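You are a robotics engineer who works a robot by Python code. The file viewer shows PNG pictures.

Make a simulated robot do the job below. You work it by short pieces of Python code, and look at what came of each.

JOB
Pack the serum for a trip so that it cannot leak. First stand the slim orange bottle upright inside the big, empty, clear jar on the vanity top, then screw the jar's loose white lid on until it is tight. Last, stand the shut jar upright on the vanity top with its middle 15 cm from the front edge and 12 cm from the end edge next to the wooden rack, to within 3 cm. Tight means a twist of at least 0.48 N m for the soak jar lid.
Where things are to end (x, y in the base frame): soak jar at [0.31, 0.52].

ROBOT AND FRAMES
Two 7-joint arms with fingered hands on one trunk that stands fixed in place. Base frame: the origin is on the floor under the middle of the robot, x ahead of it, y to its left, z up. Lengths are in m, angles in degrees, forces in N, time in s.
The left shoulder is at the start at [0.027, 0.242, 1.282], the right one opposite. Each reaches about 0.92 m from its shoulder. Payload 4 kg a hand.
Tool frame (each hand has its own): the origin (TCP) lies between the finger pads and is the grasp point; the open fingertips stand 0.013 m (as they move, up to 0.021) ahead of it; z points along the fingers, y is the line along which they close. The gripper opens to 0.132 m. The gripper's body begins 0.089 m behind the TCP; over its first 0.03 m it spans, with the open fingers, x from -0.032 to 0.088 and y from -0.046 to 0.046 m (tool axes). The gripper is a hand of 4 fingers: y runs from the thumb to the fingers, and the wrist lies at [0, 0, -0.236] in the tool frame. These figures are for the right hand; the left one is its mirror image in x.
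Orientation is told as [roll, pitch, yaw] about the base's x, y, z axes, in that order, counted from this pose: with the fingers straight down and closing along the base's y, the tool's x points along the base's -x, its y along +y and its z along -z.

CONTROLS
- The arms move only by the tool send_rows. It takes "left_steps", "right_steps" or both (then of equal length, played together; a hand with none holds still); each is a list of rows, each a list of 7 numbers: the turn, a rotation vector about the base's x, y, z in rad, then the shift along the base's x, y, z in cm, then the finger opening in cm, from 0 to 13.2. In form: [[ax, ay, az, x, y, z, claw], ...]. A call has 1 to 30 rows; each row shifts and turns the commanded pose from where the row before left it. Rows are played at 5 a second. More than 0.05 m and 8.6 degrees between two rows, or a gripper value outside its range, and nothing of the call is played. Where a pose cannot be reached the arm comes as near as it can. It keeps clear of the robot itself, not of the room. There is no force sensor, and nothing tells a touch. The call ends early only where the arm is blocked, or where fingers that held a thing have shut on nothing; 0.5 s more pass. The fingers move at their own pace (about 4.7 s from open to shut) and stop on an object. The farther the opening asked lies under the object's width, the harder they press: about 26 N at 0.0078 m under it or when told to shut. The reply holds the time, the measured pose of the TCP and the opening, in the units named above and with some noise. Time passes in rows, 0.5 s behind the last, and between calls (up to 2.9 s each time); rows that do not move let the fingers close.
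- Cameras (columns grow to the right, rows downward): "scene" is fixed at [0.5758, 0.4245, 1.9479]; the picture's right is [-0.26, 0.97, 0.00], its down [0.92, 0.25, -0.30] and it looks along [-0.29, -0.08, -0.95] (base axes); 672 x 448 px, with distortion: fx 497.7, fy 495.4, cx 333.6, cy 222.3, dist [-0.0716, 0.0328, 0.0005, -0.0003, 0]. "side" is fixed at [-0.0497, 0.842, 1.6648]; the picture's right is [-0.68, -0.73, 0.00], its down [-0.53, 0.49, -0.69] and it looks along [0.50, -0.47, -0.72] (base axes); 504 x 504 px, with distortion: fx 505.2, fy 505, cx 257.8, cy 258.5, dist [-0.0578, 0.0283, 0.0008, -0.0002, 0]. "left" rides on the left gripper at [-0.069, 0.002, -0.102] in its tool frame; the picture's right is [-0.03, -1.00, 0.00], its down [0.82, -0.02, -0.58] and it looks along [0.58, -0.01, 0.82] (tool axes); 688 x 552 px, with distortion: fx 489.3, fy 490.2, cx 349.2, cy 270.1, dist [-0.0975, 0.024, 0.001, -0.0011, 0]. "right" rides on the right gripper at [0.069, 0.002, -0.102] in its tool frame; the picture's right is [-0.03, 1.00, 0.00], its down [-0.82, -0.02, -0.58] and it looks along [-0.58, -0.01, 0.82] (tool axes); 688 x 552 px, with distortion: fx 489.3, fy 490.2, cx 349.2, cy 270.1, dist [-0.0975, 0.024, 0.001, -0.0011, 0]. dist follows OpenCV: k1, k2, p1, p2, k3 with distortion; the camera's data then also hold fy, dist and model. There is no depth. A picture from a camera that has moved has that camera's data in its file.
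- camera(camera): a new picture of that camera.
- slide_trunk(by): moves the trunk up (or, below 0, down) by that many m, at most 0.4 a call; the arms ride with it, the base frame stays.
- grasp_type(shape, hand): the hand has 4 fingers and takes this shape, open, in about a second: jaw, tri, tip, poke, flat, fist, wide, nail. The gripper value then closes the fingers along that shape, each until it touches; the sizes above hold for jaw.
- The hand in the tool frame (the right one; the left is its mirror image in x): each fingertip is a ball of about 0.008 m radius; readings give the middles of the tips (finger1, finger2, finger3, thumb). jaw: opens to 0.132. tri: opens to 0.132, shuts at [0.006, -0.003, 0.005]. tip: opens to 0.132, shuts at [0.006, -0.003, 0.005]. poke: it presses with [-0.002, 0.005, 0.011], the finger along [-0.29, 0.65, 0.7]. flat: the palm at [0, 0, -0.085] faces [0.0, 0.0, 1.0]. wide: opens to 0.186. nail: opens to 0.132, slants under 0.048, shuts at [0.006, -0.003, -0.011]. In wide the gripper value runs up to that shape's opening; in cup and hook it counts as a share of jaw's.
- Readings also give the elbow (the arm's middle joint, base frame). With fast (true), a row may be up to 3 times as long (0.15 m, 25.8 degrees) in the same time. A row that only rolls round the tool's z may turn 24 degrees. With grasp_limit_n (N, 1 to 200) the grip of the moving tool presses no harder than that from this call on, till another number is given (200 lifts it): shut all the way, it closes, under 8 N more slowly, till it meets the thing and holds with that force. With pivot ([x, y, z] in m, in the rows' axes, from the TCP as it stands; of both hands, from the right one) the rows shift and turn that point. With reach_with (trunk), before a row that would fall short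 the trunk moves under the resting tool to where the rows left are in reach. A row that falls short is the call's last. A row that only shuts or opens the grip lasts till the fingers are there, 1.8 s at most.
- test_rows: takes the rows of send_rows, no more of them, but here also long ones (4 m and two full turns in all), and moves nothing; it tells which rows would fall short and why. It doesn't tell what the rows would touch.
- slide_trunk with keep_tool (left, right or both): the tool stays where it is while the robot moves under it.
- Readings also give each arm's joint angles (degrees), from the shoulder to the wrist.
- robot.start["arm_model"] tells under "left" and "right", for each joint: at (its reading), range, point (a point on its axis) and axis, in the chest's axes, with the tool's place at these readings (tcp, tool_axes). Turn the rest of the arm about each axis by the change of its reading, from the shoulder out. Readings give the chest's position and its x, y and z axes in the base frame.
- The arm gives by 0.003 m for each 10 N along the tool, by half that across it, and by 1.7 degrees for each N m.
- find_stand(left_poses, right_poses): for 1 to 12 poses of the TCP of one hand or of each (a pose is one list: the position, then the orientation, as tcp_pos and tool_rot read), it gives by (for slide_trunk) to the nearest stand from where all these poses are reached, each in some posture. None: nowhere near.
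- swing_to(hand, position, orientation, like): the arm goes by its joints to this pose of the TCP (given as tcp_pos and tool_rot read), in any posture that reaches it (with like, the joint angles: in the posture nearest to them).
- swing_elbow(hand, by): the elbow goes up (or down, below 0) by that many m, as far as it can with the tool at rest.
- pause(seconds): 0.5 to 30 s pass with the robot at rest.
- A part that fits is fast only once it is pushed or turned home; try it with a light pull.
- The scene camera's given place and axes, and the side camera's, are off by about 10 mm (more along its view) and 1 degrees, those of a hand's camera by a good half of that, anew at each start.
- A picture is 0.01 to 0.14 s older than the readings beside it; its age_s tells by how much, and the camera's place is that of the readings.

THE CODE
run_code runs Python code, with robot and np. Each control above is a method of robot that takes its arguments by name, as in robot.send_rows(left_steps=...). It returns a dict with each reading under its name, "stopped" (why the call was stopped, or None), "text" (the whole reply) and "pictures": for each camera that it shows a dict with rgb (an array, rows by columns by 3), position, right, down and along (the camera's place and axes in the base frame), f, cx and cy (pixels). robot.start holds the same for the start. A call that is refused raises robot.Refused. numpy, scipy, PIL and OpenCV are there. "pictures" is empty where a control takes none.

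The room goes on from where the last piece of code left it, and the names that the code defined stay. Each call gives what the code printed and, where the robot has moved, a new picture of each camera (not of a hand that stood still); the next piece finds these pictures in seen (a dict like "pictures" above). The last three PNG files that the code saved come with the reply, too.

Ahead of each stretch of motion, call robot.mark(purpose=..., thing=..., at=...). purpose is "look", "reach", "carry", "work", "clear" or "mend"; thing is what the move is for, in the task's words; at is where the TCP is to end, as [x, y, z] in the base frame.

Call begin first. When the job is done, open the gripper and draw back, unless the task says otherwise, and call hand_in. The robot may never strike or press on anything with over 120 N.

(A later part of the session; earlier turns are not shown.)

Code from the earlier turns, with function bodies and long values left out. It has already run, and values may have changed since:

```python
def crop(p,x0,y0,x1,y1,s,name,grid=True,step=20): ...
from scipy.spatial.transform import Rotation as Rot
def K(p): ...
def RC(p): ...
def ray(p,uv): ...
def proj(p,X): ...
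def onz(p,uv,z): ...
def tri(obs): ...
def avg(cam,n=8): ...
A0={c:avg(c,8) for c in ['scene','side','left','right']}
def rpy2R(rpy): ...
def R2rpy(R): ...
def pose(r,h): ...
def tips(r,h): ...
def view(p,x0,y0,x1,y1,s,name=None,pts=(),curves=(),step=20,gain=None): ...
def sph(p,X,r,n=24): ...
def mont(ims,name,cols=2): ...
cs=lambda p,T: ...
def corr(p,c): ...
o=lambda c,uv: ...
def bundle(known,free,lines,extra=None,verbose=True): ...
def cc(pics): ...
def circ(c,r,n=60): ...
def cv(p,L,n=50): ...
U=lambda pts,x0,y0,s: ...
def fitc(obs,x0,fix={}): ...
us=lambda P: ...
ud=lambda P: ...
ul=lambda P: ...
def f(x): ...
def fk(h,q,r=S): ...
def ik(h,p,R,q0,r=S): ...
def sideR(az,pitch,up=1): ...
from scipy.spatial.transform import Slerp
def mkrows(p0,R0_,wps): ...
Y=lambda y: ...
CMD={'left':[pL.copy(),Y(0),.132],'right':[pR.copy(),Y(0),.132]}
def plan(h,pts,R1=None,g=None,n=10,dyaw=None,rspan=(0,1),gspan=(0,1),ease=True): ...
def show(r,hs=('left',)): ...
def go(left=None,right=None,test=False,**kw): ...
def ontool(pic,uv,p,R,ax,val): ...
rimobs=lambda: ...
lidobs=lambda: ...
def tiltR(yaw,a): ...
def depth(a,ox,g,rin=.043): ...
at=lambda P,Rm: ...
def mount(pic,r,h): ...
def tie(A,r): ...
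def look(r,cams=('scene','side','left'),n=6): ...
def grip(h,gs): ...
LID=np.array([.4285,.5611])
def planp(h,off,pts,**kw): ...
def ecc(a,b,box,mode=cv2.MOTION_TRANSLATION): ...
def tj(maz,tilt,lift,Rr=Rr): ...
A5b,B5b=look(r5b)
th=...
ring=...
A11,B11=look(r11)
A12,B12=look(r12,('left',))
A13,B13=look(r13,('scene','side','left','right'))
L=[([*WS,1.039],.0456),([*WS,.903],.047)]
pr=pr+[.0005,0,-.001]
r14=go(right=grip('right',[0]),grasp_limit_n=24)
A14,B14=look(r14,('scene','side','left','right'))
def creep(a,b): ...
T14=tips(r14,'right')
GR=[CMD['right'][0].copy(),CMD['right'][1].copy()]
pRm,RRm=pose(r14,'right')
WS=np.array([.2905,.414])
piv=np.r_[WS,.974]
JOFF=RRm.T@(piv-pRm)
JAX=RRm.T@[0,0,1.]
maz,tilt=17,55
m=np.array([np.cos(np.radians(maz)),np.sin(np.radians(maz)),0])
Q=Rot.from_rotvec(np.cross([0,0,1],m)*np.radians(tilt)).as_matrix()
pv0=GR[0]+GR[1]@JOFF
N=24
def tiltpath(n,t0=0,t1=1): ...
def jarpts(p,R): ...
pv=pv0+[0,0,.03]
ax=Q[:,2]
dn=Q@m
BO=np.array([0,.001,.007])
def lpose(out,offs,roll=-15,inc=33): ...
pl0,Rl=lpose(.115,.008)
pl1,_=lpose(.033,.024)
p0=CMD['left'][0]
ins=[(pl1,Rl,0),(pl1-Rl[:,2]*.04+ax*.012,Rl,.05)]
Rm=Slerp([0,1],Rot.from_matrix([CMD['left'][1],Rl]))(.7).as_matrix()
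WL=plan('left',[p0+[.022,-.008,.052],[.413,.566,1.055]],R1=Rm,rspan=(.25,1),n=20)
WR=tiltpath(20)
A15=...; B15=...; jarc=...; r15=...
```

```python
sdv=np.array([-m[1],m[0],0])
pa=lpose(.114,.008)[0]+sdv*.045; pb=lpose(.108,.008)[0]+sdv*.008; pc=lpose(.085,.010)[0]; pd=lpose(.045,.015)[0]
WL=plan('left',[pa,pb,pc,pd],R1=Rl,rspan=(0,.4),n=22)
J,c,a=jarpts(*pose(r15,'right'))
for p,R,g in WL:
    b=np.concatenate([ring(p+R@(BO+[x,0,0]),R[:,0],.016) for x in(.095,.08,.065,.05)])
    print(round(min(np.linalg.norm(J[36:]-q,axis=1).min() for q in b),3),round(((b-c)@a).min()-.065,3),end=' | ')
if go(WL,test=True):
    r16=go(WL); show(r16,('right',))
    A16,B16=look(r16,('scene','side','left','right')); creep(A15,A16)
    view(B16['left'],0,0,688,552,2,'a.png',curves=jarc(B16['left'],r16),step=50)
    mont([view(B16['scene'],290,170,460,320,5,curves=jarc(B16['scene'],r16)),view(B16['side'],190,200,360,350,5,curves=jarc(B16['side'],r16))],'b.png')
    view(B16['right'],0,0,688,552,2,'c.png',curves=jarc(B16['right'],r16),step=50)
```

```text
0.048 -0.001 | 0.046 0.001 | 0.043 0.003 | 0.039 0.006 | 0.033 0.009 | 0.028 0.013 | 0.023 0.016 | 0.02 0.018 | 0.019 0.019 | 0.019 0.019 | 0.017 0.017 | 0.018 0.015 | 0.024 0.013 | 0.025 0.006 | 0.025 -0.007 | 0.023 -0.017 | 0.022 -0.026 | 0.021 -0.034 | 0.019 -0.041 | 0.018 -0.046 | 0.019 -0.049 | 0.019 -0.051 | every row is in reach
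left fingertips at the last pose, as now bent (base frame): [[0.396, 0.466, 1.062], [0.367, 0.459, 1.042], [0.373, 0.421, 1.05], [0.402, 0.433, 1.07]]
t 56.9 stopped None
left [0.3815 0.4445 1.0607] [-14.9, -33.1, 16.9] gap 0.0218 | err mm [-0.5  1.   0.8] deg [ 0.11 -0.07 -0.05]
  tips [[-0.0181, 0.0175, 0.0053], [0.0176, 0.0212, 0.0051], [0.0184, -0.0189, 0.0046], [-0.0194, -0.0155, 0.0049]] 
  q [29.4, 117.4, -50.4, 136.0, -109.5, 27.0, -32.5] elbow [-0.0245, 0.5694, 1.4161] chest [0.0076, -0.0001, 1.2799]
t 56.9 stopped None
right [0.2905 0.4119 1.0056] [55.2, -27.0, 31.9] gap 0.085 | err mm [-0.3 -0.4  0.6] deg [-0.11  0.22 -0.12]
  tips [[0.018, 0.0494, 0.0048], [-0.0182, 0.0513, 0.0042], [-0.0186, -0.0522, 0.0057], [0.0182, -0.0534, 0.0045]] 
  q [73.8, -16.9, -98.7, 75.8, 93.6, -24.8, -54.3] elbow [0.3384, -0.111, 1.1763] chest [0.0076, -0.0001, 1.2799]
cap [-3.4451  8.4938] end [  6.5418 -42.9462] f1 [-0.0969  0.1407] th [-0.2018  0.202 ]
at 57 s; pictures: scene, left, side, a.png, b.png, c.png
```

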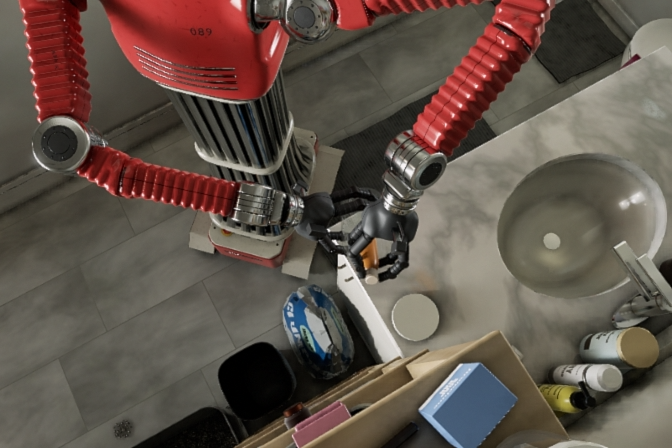

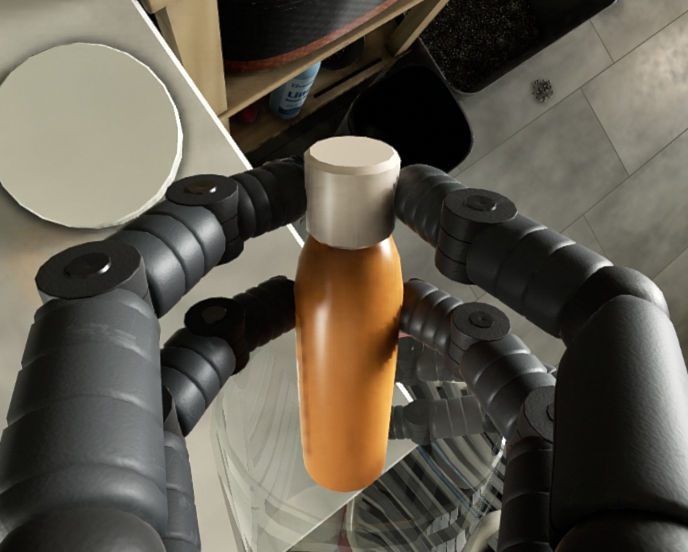

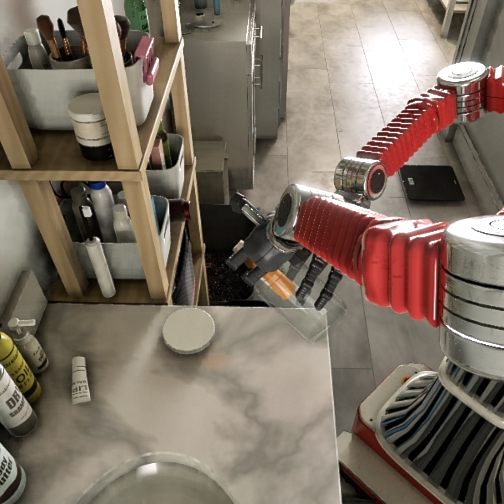

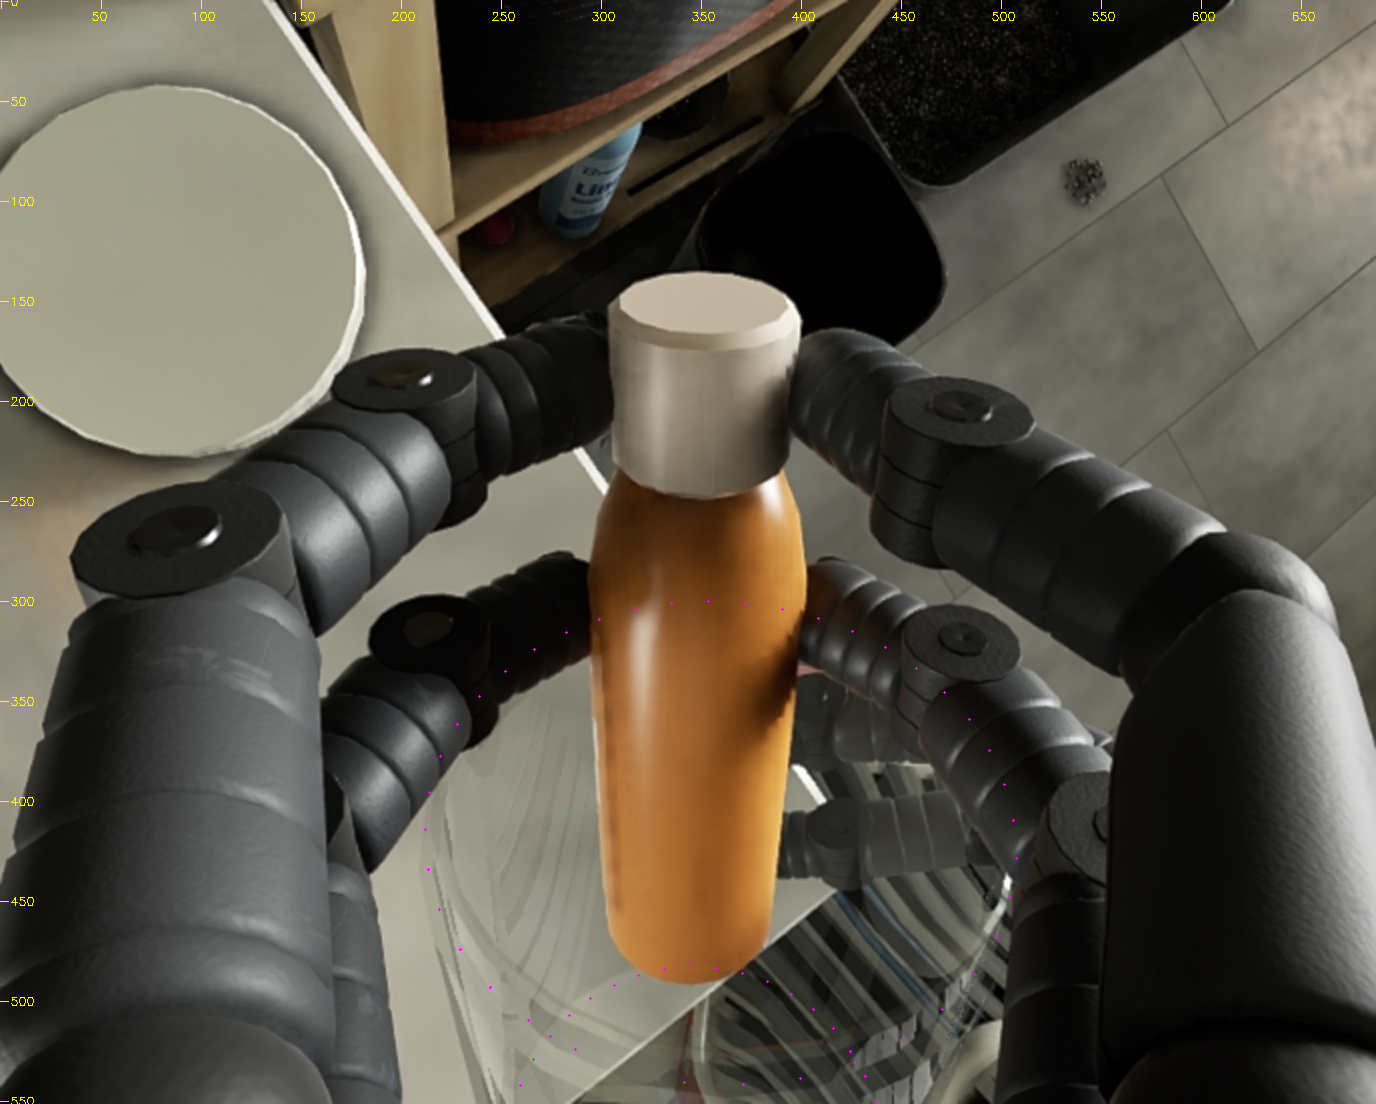

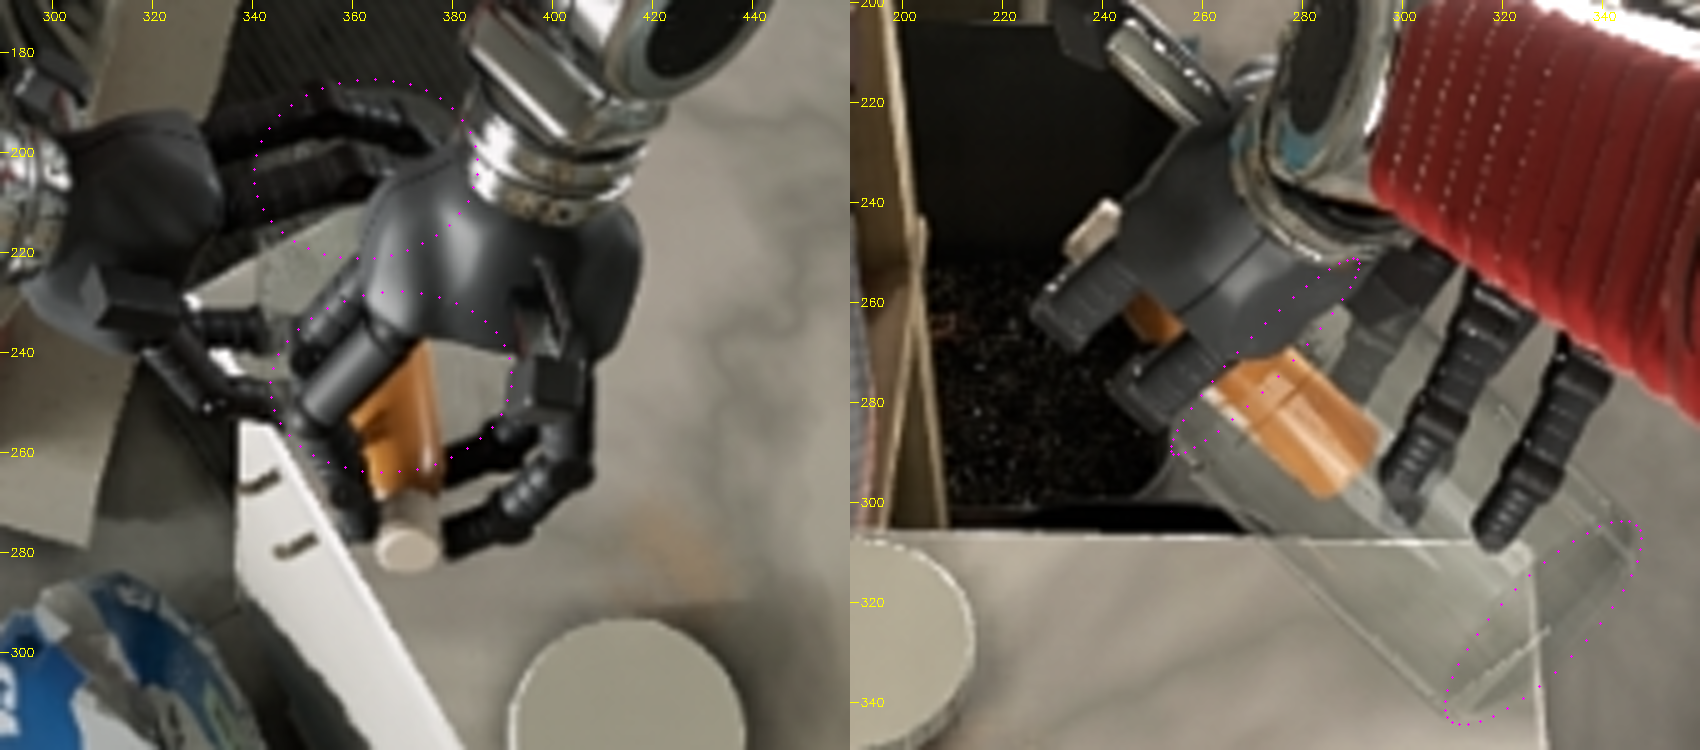

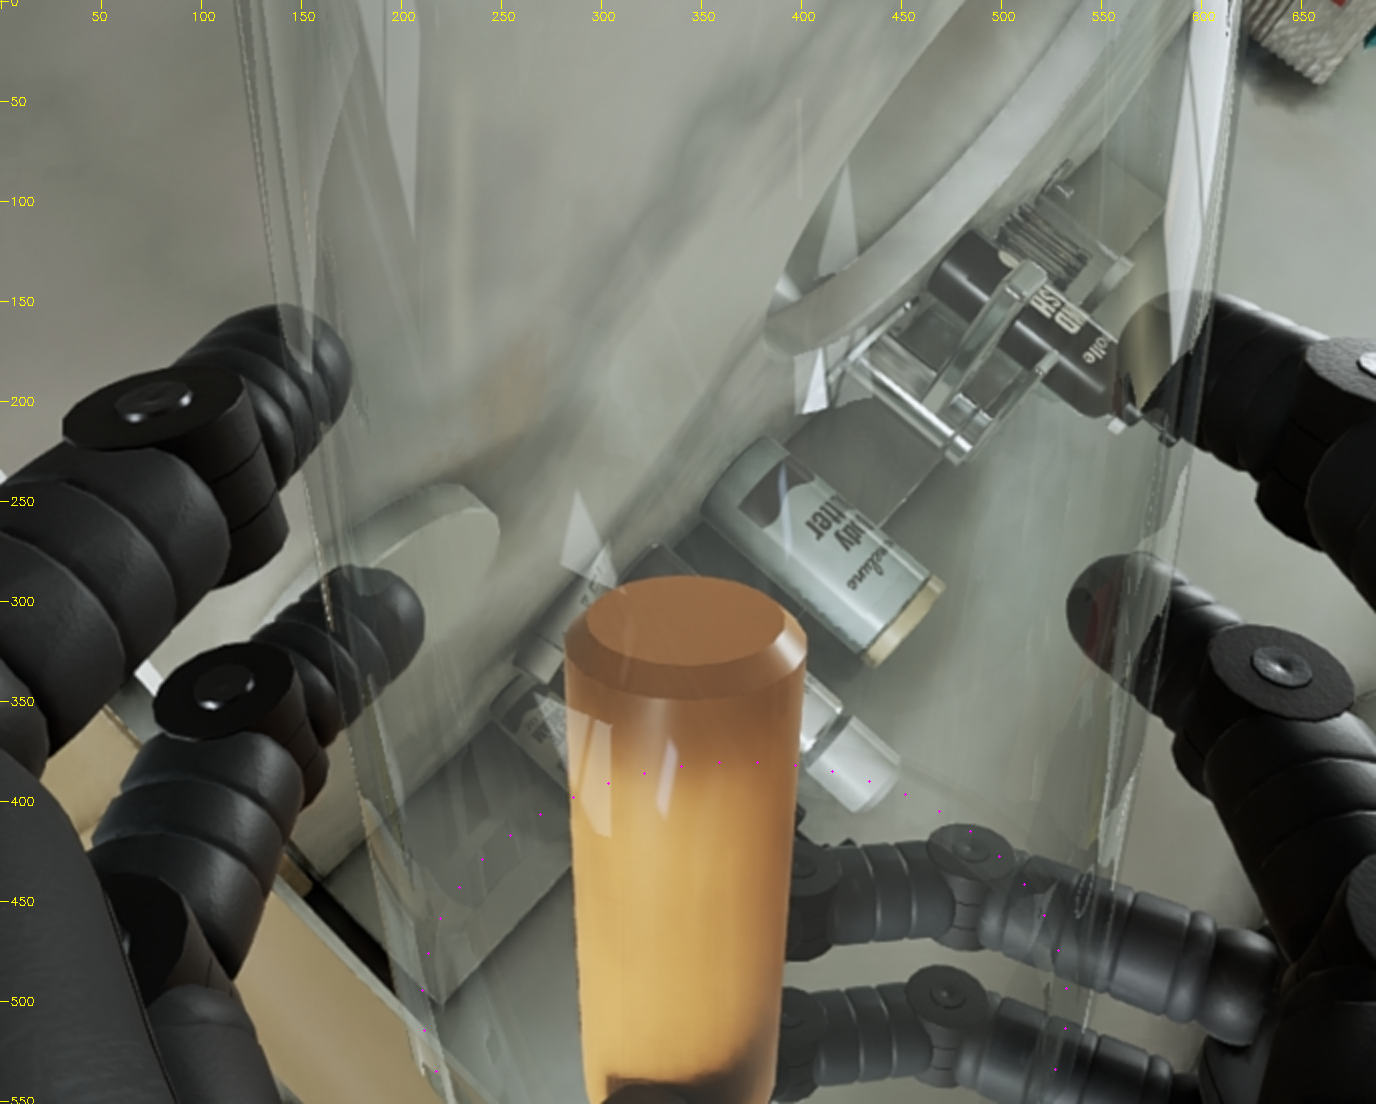

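```python
pl1=lpose(.0325,.0245)[0]
r17=go(plan('left',[lpose(.035,.019)[0],pl1],n=5)); show(r17,('right',))
A17,B17=look(r17,('side','left','right'),4)
mont([view(B17['side'],190,200,360,350,5,curves=jarc(B17['side'],r17)),view(B17['right'],150,180,620,552,2,curves=jarc(B17['right'],r17),step=50),view(B17['left'],150,120,560,552,1.7,curves=jarc(B17['left'],r17),step=50)],'b.png')
J,c,a=jarpts(*pose(r17,'right')); p,R=pose(r17,'left')
for x in(.095,.039,.028):
    q=p+R@(BO+[x,0,0])-c; print(x,'out',q@a-.065,'dn',q@dn,'side',q@sdv)
```

```text
t 58.1 stopped None
left [0.3787 0.4425 1.0442] [-14.9, -33.1, 16.9] gap 0.0218 | err mm [ 1.3  0.4 -0.7] deg [ 0.11 -0.07 -0.05]
  tips [[-0.0181, 0.0175, 0.0053], [0.0176, 0.0212, 0.0051], [0.0184, -0.0189, 0.0046], [-0.0194, -0.0155, 0.0049]] 
  q [30.2, 115.8, -53.4, 136.3, -114.8, 26.9, -29.3] elbow [-0.0218, 0.5706, 1.4046] chest [0.0077, -0.0002, 1.2799]
t 58.1 stopped None
right [0.2905 0.4119 1.0056] [55.2, -27.0, 31.9] gap 0.085 | err mm [-0.3 -0.4  0.6] deg [-0.11  0.22 -0.12]
  tips [[0.018, 0.0494, 0.0048], [-0.0182, 0.0513, 0.0042], [-0.0186, -0.0522, 0.0057], [0.0182, -0.0534, 0.0045]] 
  q [73.8, -16.9, -98.7, 75.8, 93.6, -24.8, -54.3] elbow [0.3384, -0.111, 1.1763] chest [0.0077, -0.0002, 1.2799]
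0.095 out -0.06167212731972329 dn 0.023470473056160127 side 0.00044427258742859535
0.039 out -0.00569314551370239 dn 0.025327122063065775 side 0.00036239531005798775
0.028 out 0.0053027259124803355 dn 0.025691820975136455 side 0.00034631227343160417
at 58 s; pictures: scene, left, side, b.png
```

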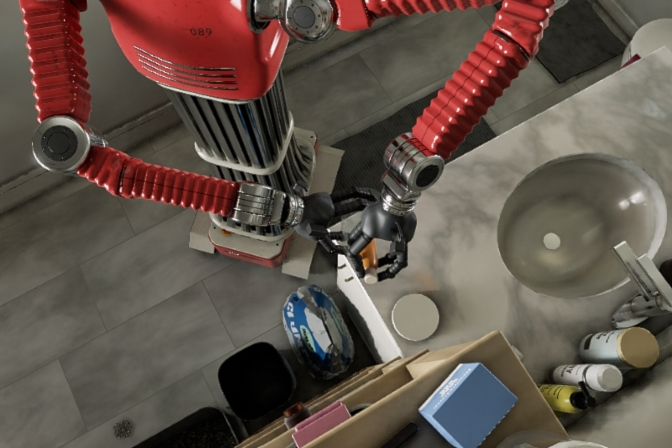

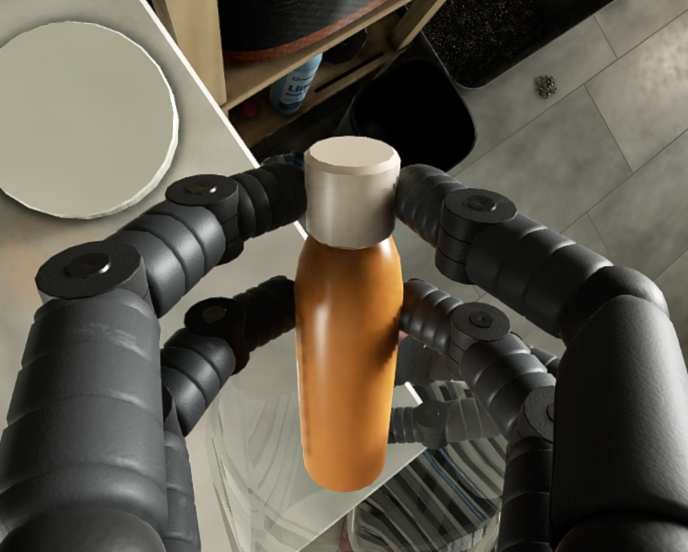

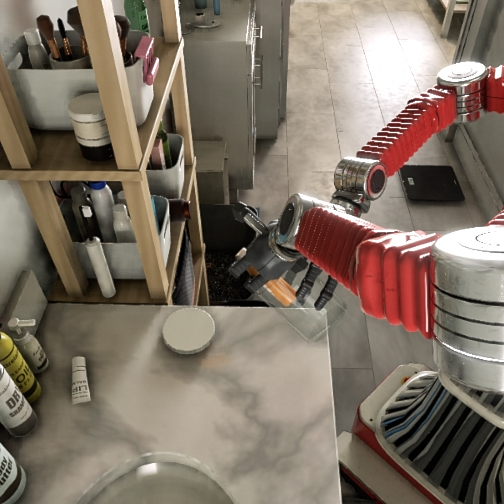

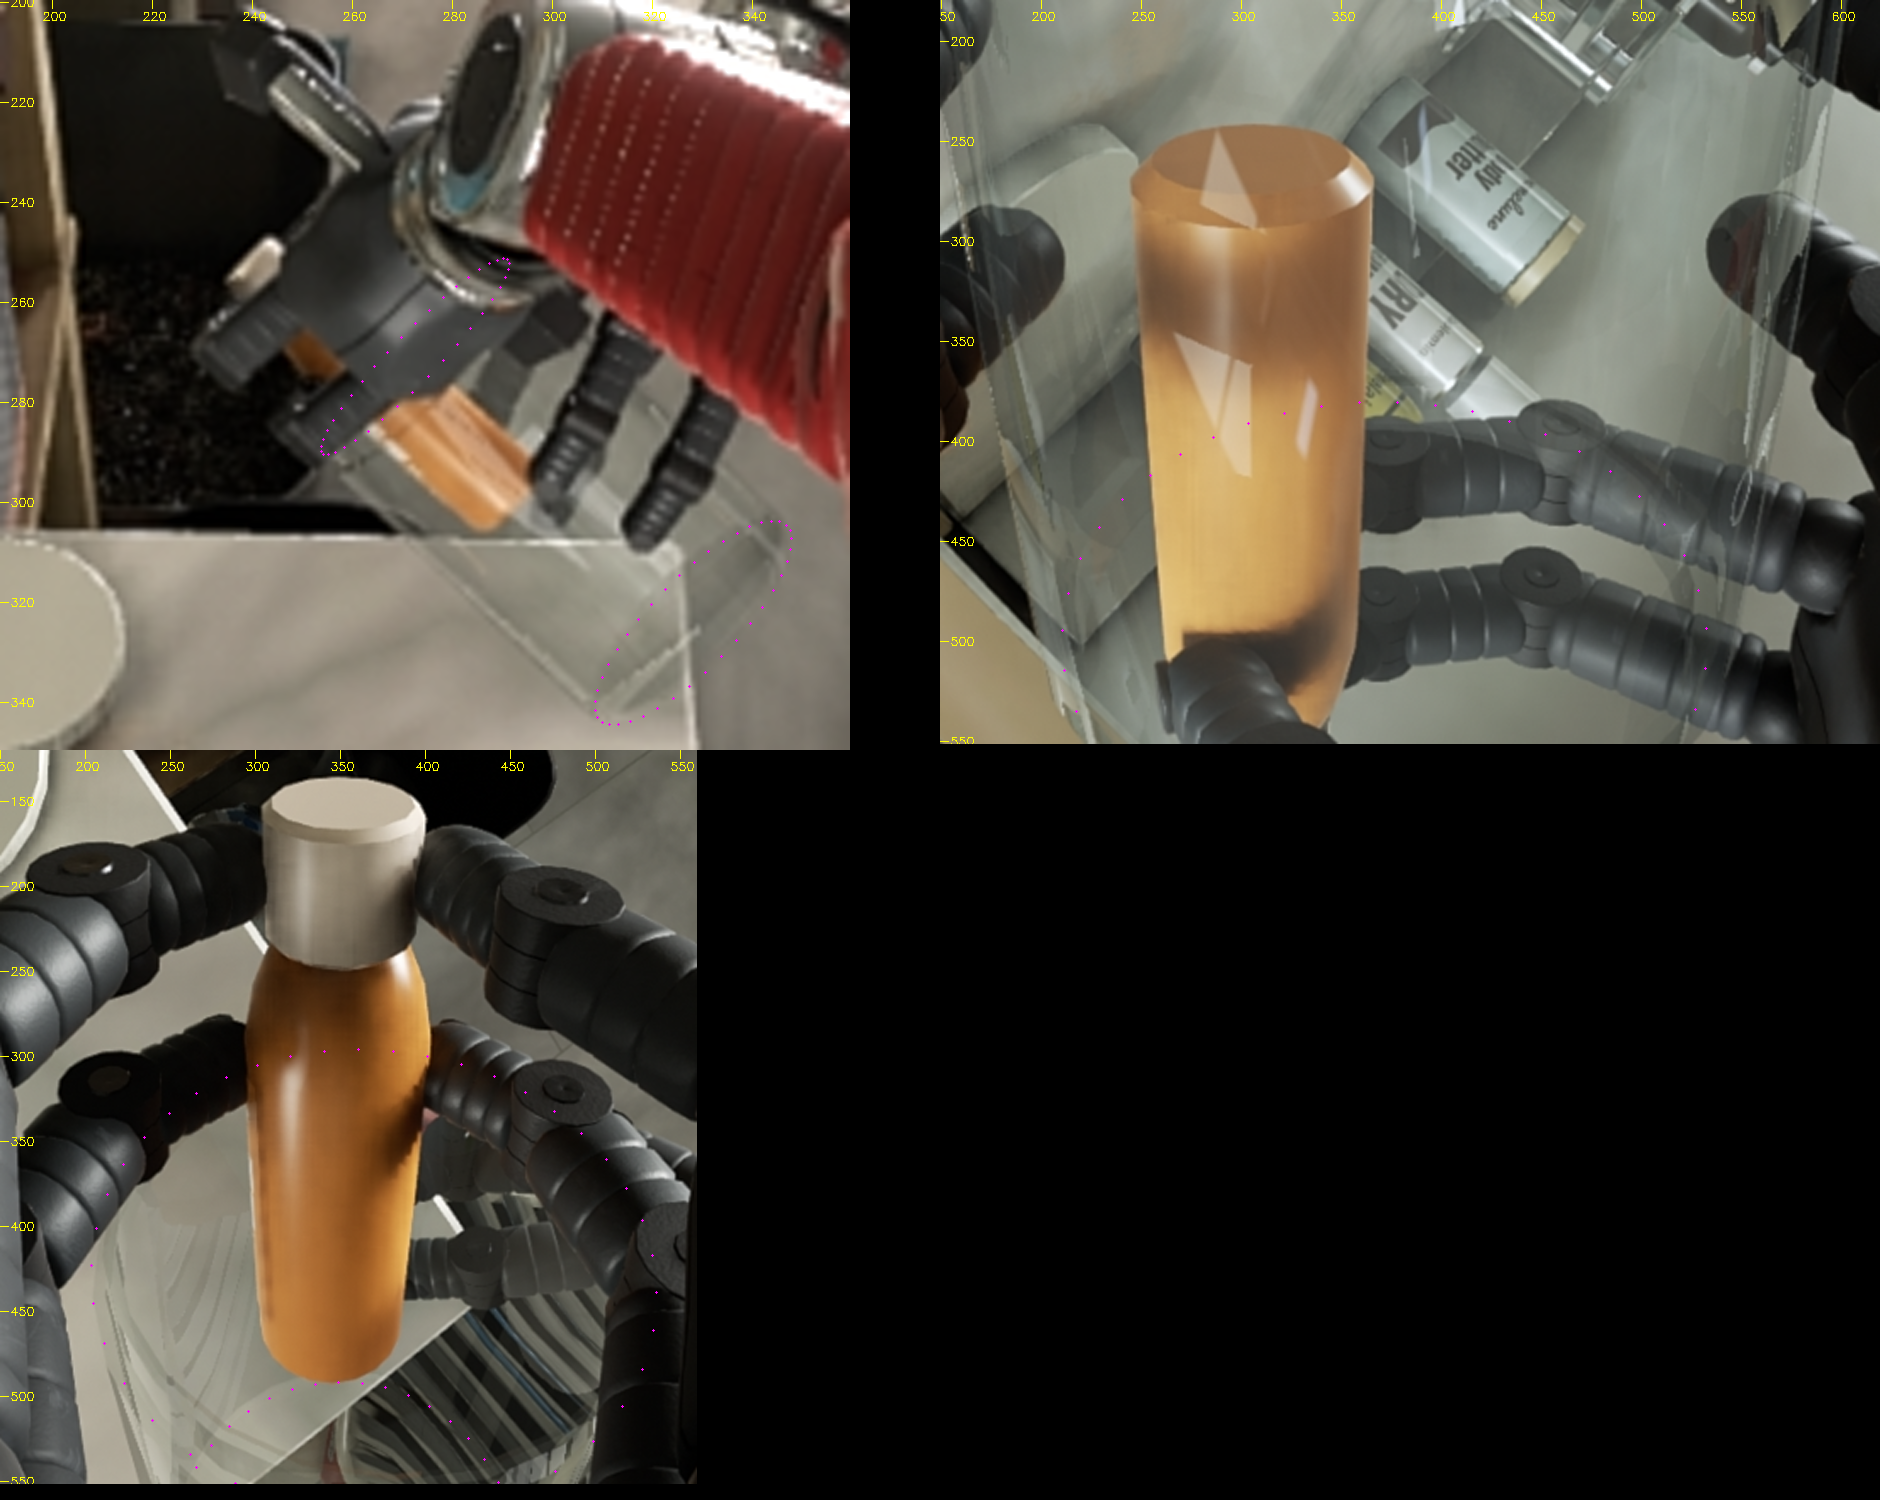

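```python
robot.mark(purpose='clear',thing='slim orange bottle',at=CMD['left'][0].tolist())
r18=go(grip('left',[.044]))
A18,B18=look(r18,('side','left','right'),4)
mont([view(B18['side'],190,200,360,350,5,curves=jarc(B18['side'],r18)),view(B18['right'],0,0,688,552,1.4,curves=jarc(B18['right'],r18),step=50)],'b.png')
```

```text
t 59.5 stopped None
left [0.3786 0.4425 1.0446] [-14.9, -33.0, 17.0] gap 0.0442 | err mm [ 1.2  0.4 -0.3] deg [0.08 0.02 0.05]
  tips [[-0.0184, 0.0295, 0.0045], [0.018, 0.0315, 0.0048], [0.018, -0.0296, 0.0057], [-0.0196, -0.0299, 0.0052]] 
  q [30.2, 115.8, -53.4, 136.3, -114.7, 26.9, -29.4] elbow [-0.0225, 0.5725, 1.4032] chest [0.0077, -0.0002, 1.2799]
at 60 s; pictures: scene, left, side, b.png
```

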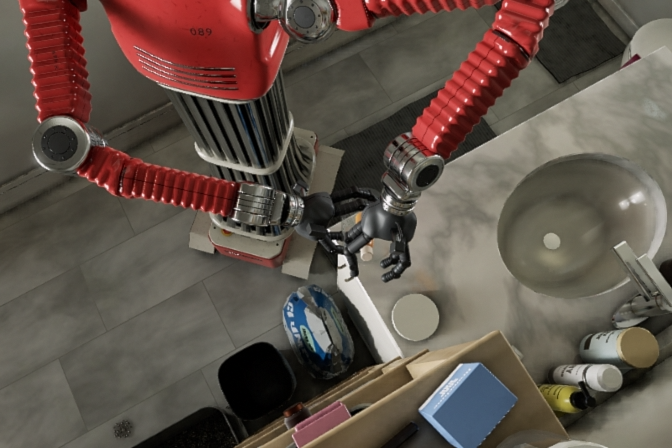

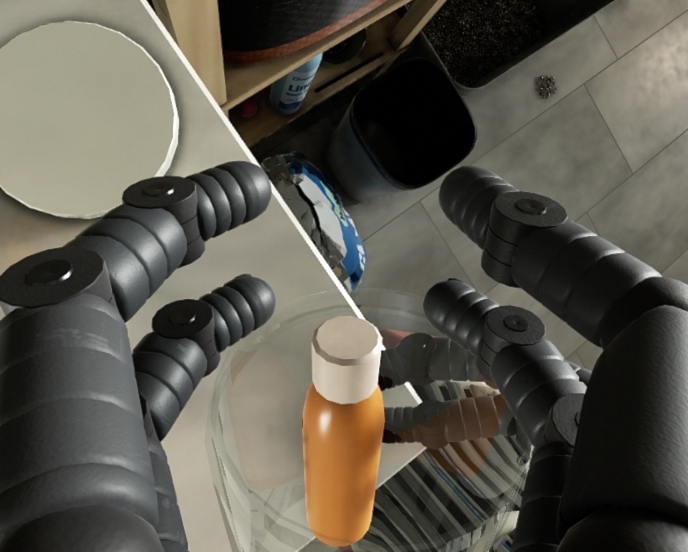

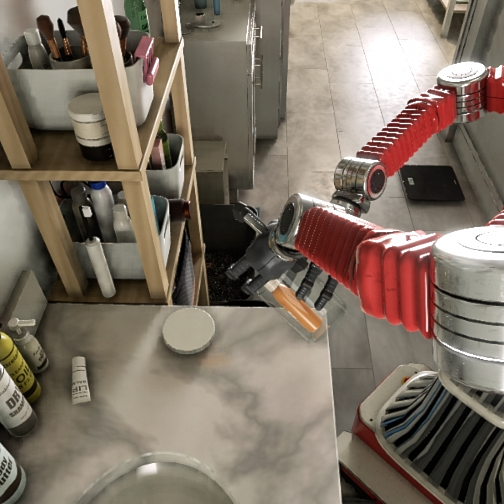

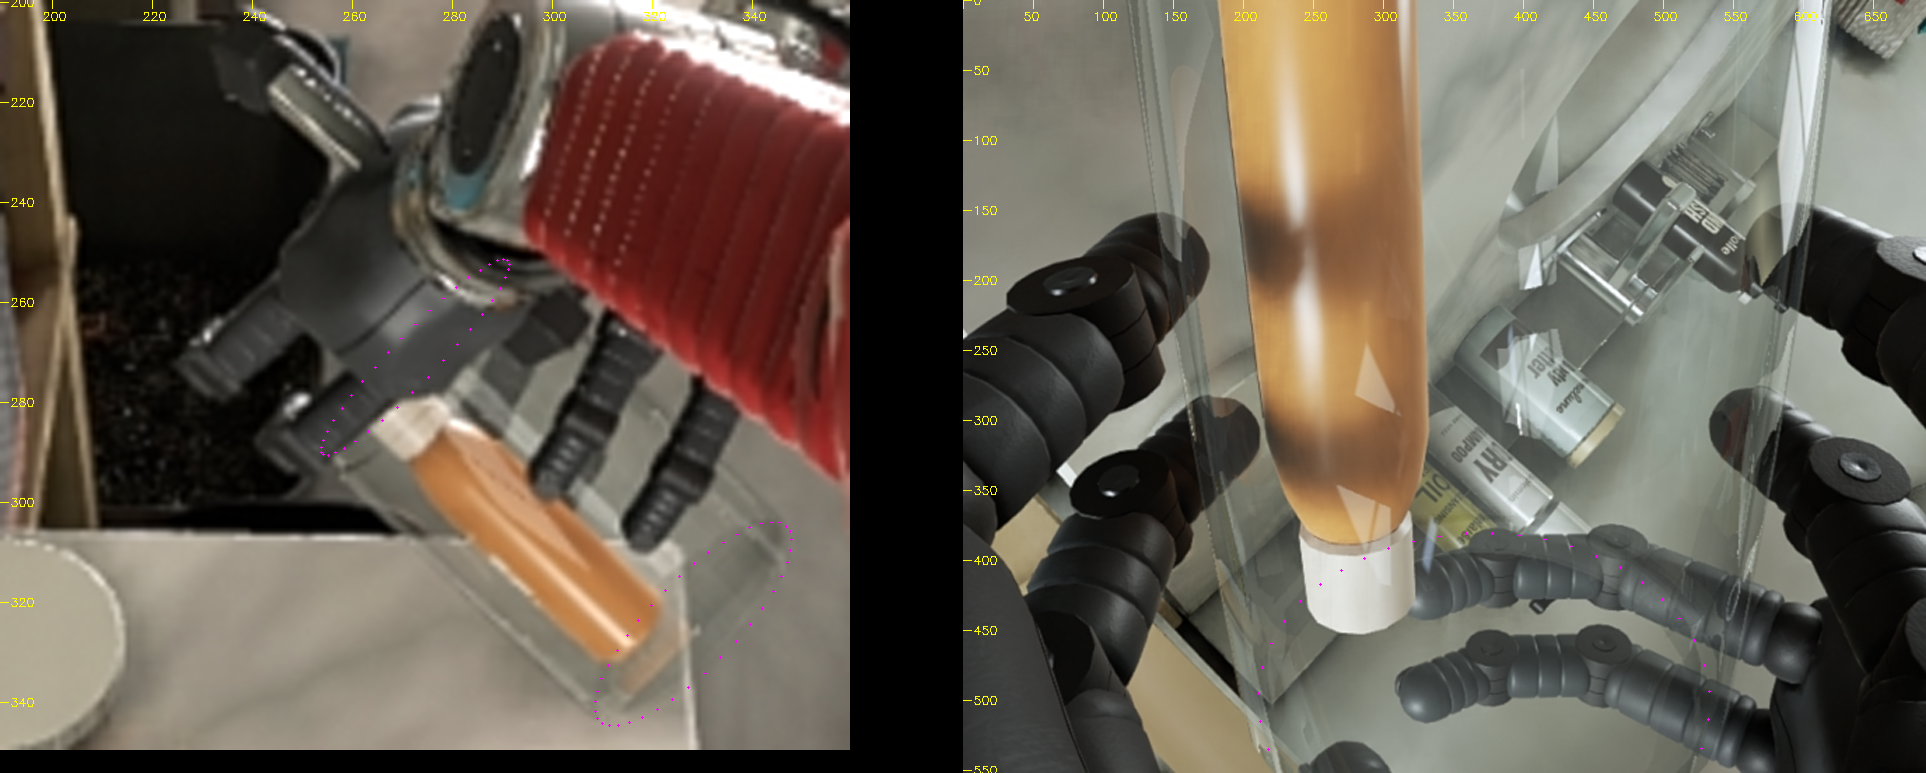

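```python
RK=np.array([.514,.548]); eu=np.array([np.cos(th),np.sin(th)]); ev=np.array([-np.sin(th),np.cos(th)])
def rackd(q):
    d=np.array(q)[:2]-RK; return np.hypot(max(-d@eu,0),max(d@ev,0))
def handpts(g):
    y=g/2+.008; Pn=[([x,s*yy,z],.011) for x in(-.018,.018) for s in(-1,1) for yy,z in[(y,.005),(.031+.52*y,-.014),(.058,-.046)]]
    return Pn+[([-.075,0,-.102],.02),([0,0,-.236],.062),([.04,0,-.12],.015),([0,0,-.11],.052)]
def clear(W,J=None):
    out=[]
    for p,R,g in W:
        H=handpts(g); a=min(rackd(p+R@q)-r for q,r in H)
        b=min(np.linalg.norm(J-(p+R@q),axis=1).min()-r for q,r in H[:-1]) if J is not None else 0
        out.append((round(float(a),3),round(float(b),3)))
    return out
lid16=(B16['left'],np.array([(82,42.3),(140,62),(183,135),(165,190),(88,228.5),(35,213),(0,183),(0,83),(35,54.)]))
print(fitc([lid16,(B15['left'],np.array([(321,95),(230,168),(260,115),(385,130),(280,270.)])),(cc(A5b)['left'],np.array([(403.3,200),(462,240.7),(535,187),(478,150.5)])),(cc(A0)['scene'],U([(92,815),(283,627),(473,815),(283,1008),(148,682),(418,950)],380,215,8))],[.428,.56,.91,.049]))
Ll=[([*LID,.9134],.0485),([*LID,.9015],.0485)]
mont([view(B14['right'],40,10,260,80,6,curves=cv(B14['right'],Ll,40),step=10),view(B15['right'],150,220,280,320,6,curves=cv(B15['right'],Ll,40),step=10),view(B11['left'],480,0,688,280,2.2,curves=cv(B11['left'],Ll,80),gain=(0,150))],'a.png',cols=1)
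p0=CMD['left'][0]
WL=plan('left',[p0+ax*.02+sdv*.012,[.412,.53,1.03],[*LID,.975],[*LID,.95]],R1=Y(130),rspan=(.08,.9),g=.116,gspan=(.2,.85),n=24)
print(clear(WL,J)); go(WL,test=True)
```

```text
(array([0.428 , 0.5618, 0.9158, 0.0484]), array([ 0.1, -0.9,  0.7,  0.6,  0.5, -0.4,  0.9,  1.1,  0.2, -0.1, -0.9, -0.1, -0.8,  0.6, -1. , -0.6, -0.7, -0.8,  1.5, -0.5,  0.4,  1.8, -0.5,  0. ]))
[(0.132, 0.005), (0.13, 0.008), (0.127, 0.01), (0.122, 0.013), (0.116, 0.016), (0.11, 0.017), (0.104, 0.02), (0.1, 0.023), (0.086, 0.027), (0.071, 0.032), (0.058, 0.036), (0.047, 0.037), (0.038, 0.037), (0.033, 0.038), (0.027, 0.04), (0.018, 0.042), (0.017, 0.045), (0.02, 0.046), (0.025, 0.047), (0.029, 0.049), (0.026, 0.051), (0.024, 0.052), (0.024, 0.052), (0.024, 0.053)]
every row is in reach
left fingertips at the last pose, as now bent (base frame): [[0.393, 0.556, 0.945], [0.416, 0.528, 0.945], [0.463, 0.567, 0.944], [0.439, 0.595, 0.945]]
at 60 s; pictures: scene, side, a.png
```

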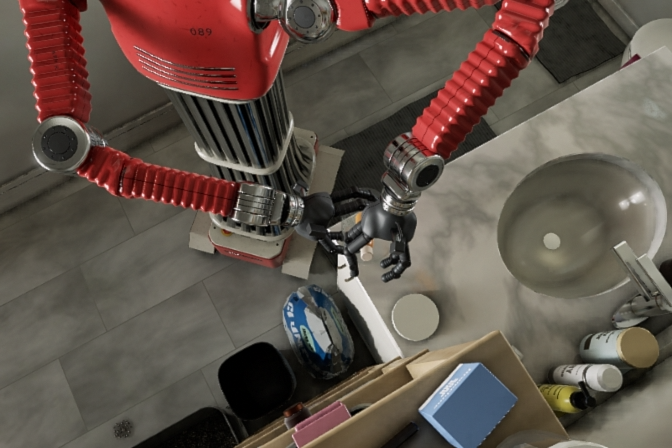

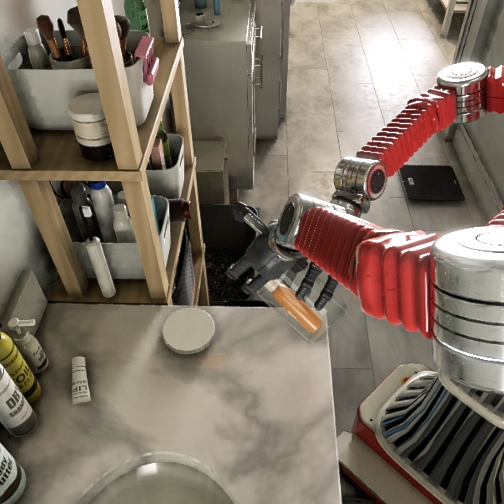

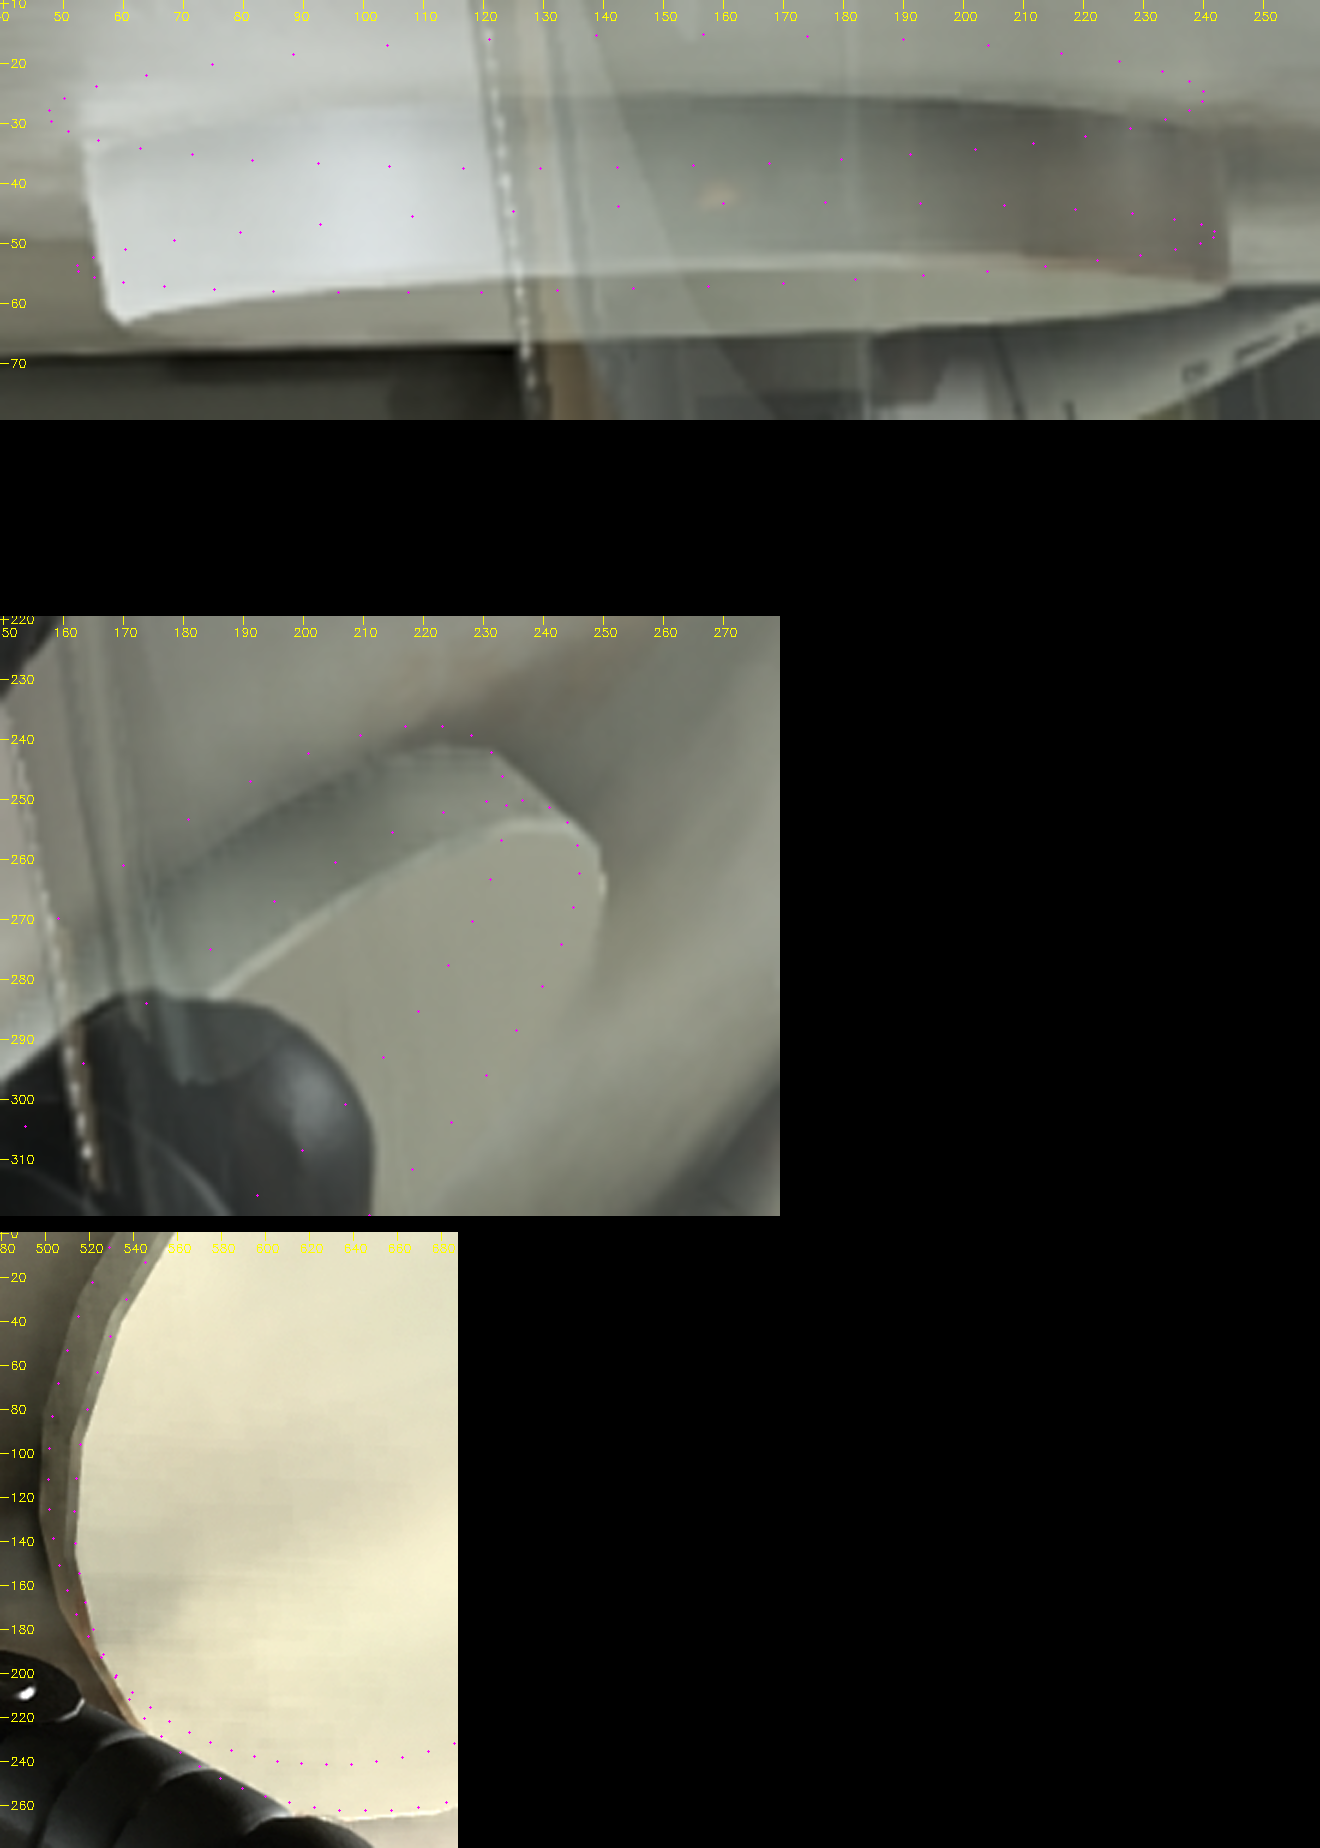

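```python
LID=np.array([.4282,.5615])
WL=plan('left',[p0+ax*.02+sdv*.012,[.404,.53,1.035],[.421,.559,.982],[*LID,.95]],R1=Y(130),rspan=(.08,.85),g=.116,gspan=(.2,.85),n=24)
cl=np.array(clear(WL,J)); print(cl.min(0))
if cl[:,0].min()>.02 and go(WL,test=True):
    robot.mark(purpose='reach',thing='white lid',at=[*LID.tolist(),.915])
    r19=go(WL)
    A19,B19=look(r19,('scene','side','left','right'))
    Ll=[([*LID,.9134],.0485),([*LID,.9015],.0485)]
    view(B19['left'],0,0,688,552,2,'a.png',curves=cv(B19['left'],Ll,60)+cs(B19['left'],tips(r19,'left')),step=50)
    mont([view(B19['scene'],290,170,460,340,5,curves=jarc(B19['scene'],r19)),view(B19['side'],150,200,360,370,5,curves=jarc(B19['side'],r19))],'b.png')
```

```text
[0.025 0.005]
every row is in reach
left fingertips at the last pose, as now bent (base frame): [[0.393, 0.557, 0.945], [0.416, 0.529, 0.945], [0.462, 0.568, 0.944], [0.438, 0.596, 0.945]]
t 64.6 stopped None
left [0.4277 0.563  0.9504] [0.2, -0.1, 130.2] gap 0.1133 | err mm [-0.5  1.5  0.4] deg [-0.05  0.22  0.2 ]
  tips [[-0.0177, 0.0649, 0.0043], [0.0177, 0.0665, 0.0059], [0.0183, -0.0663, 0.0051], [-0.018, -0.0663, 0.0052]] 
  q [32.0, 76.0, -33.6, 90.9, -102.1, 88.0, 48.8] elbow [0.0988, 0.5827, 1.2087] chest [0.0078, -0.0001, 1.2799]
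at 65 s; pictures: scene, left, side, a.png
```

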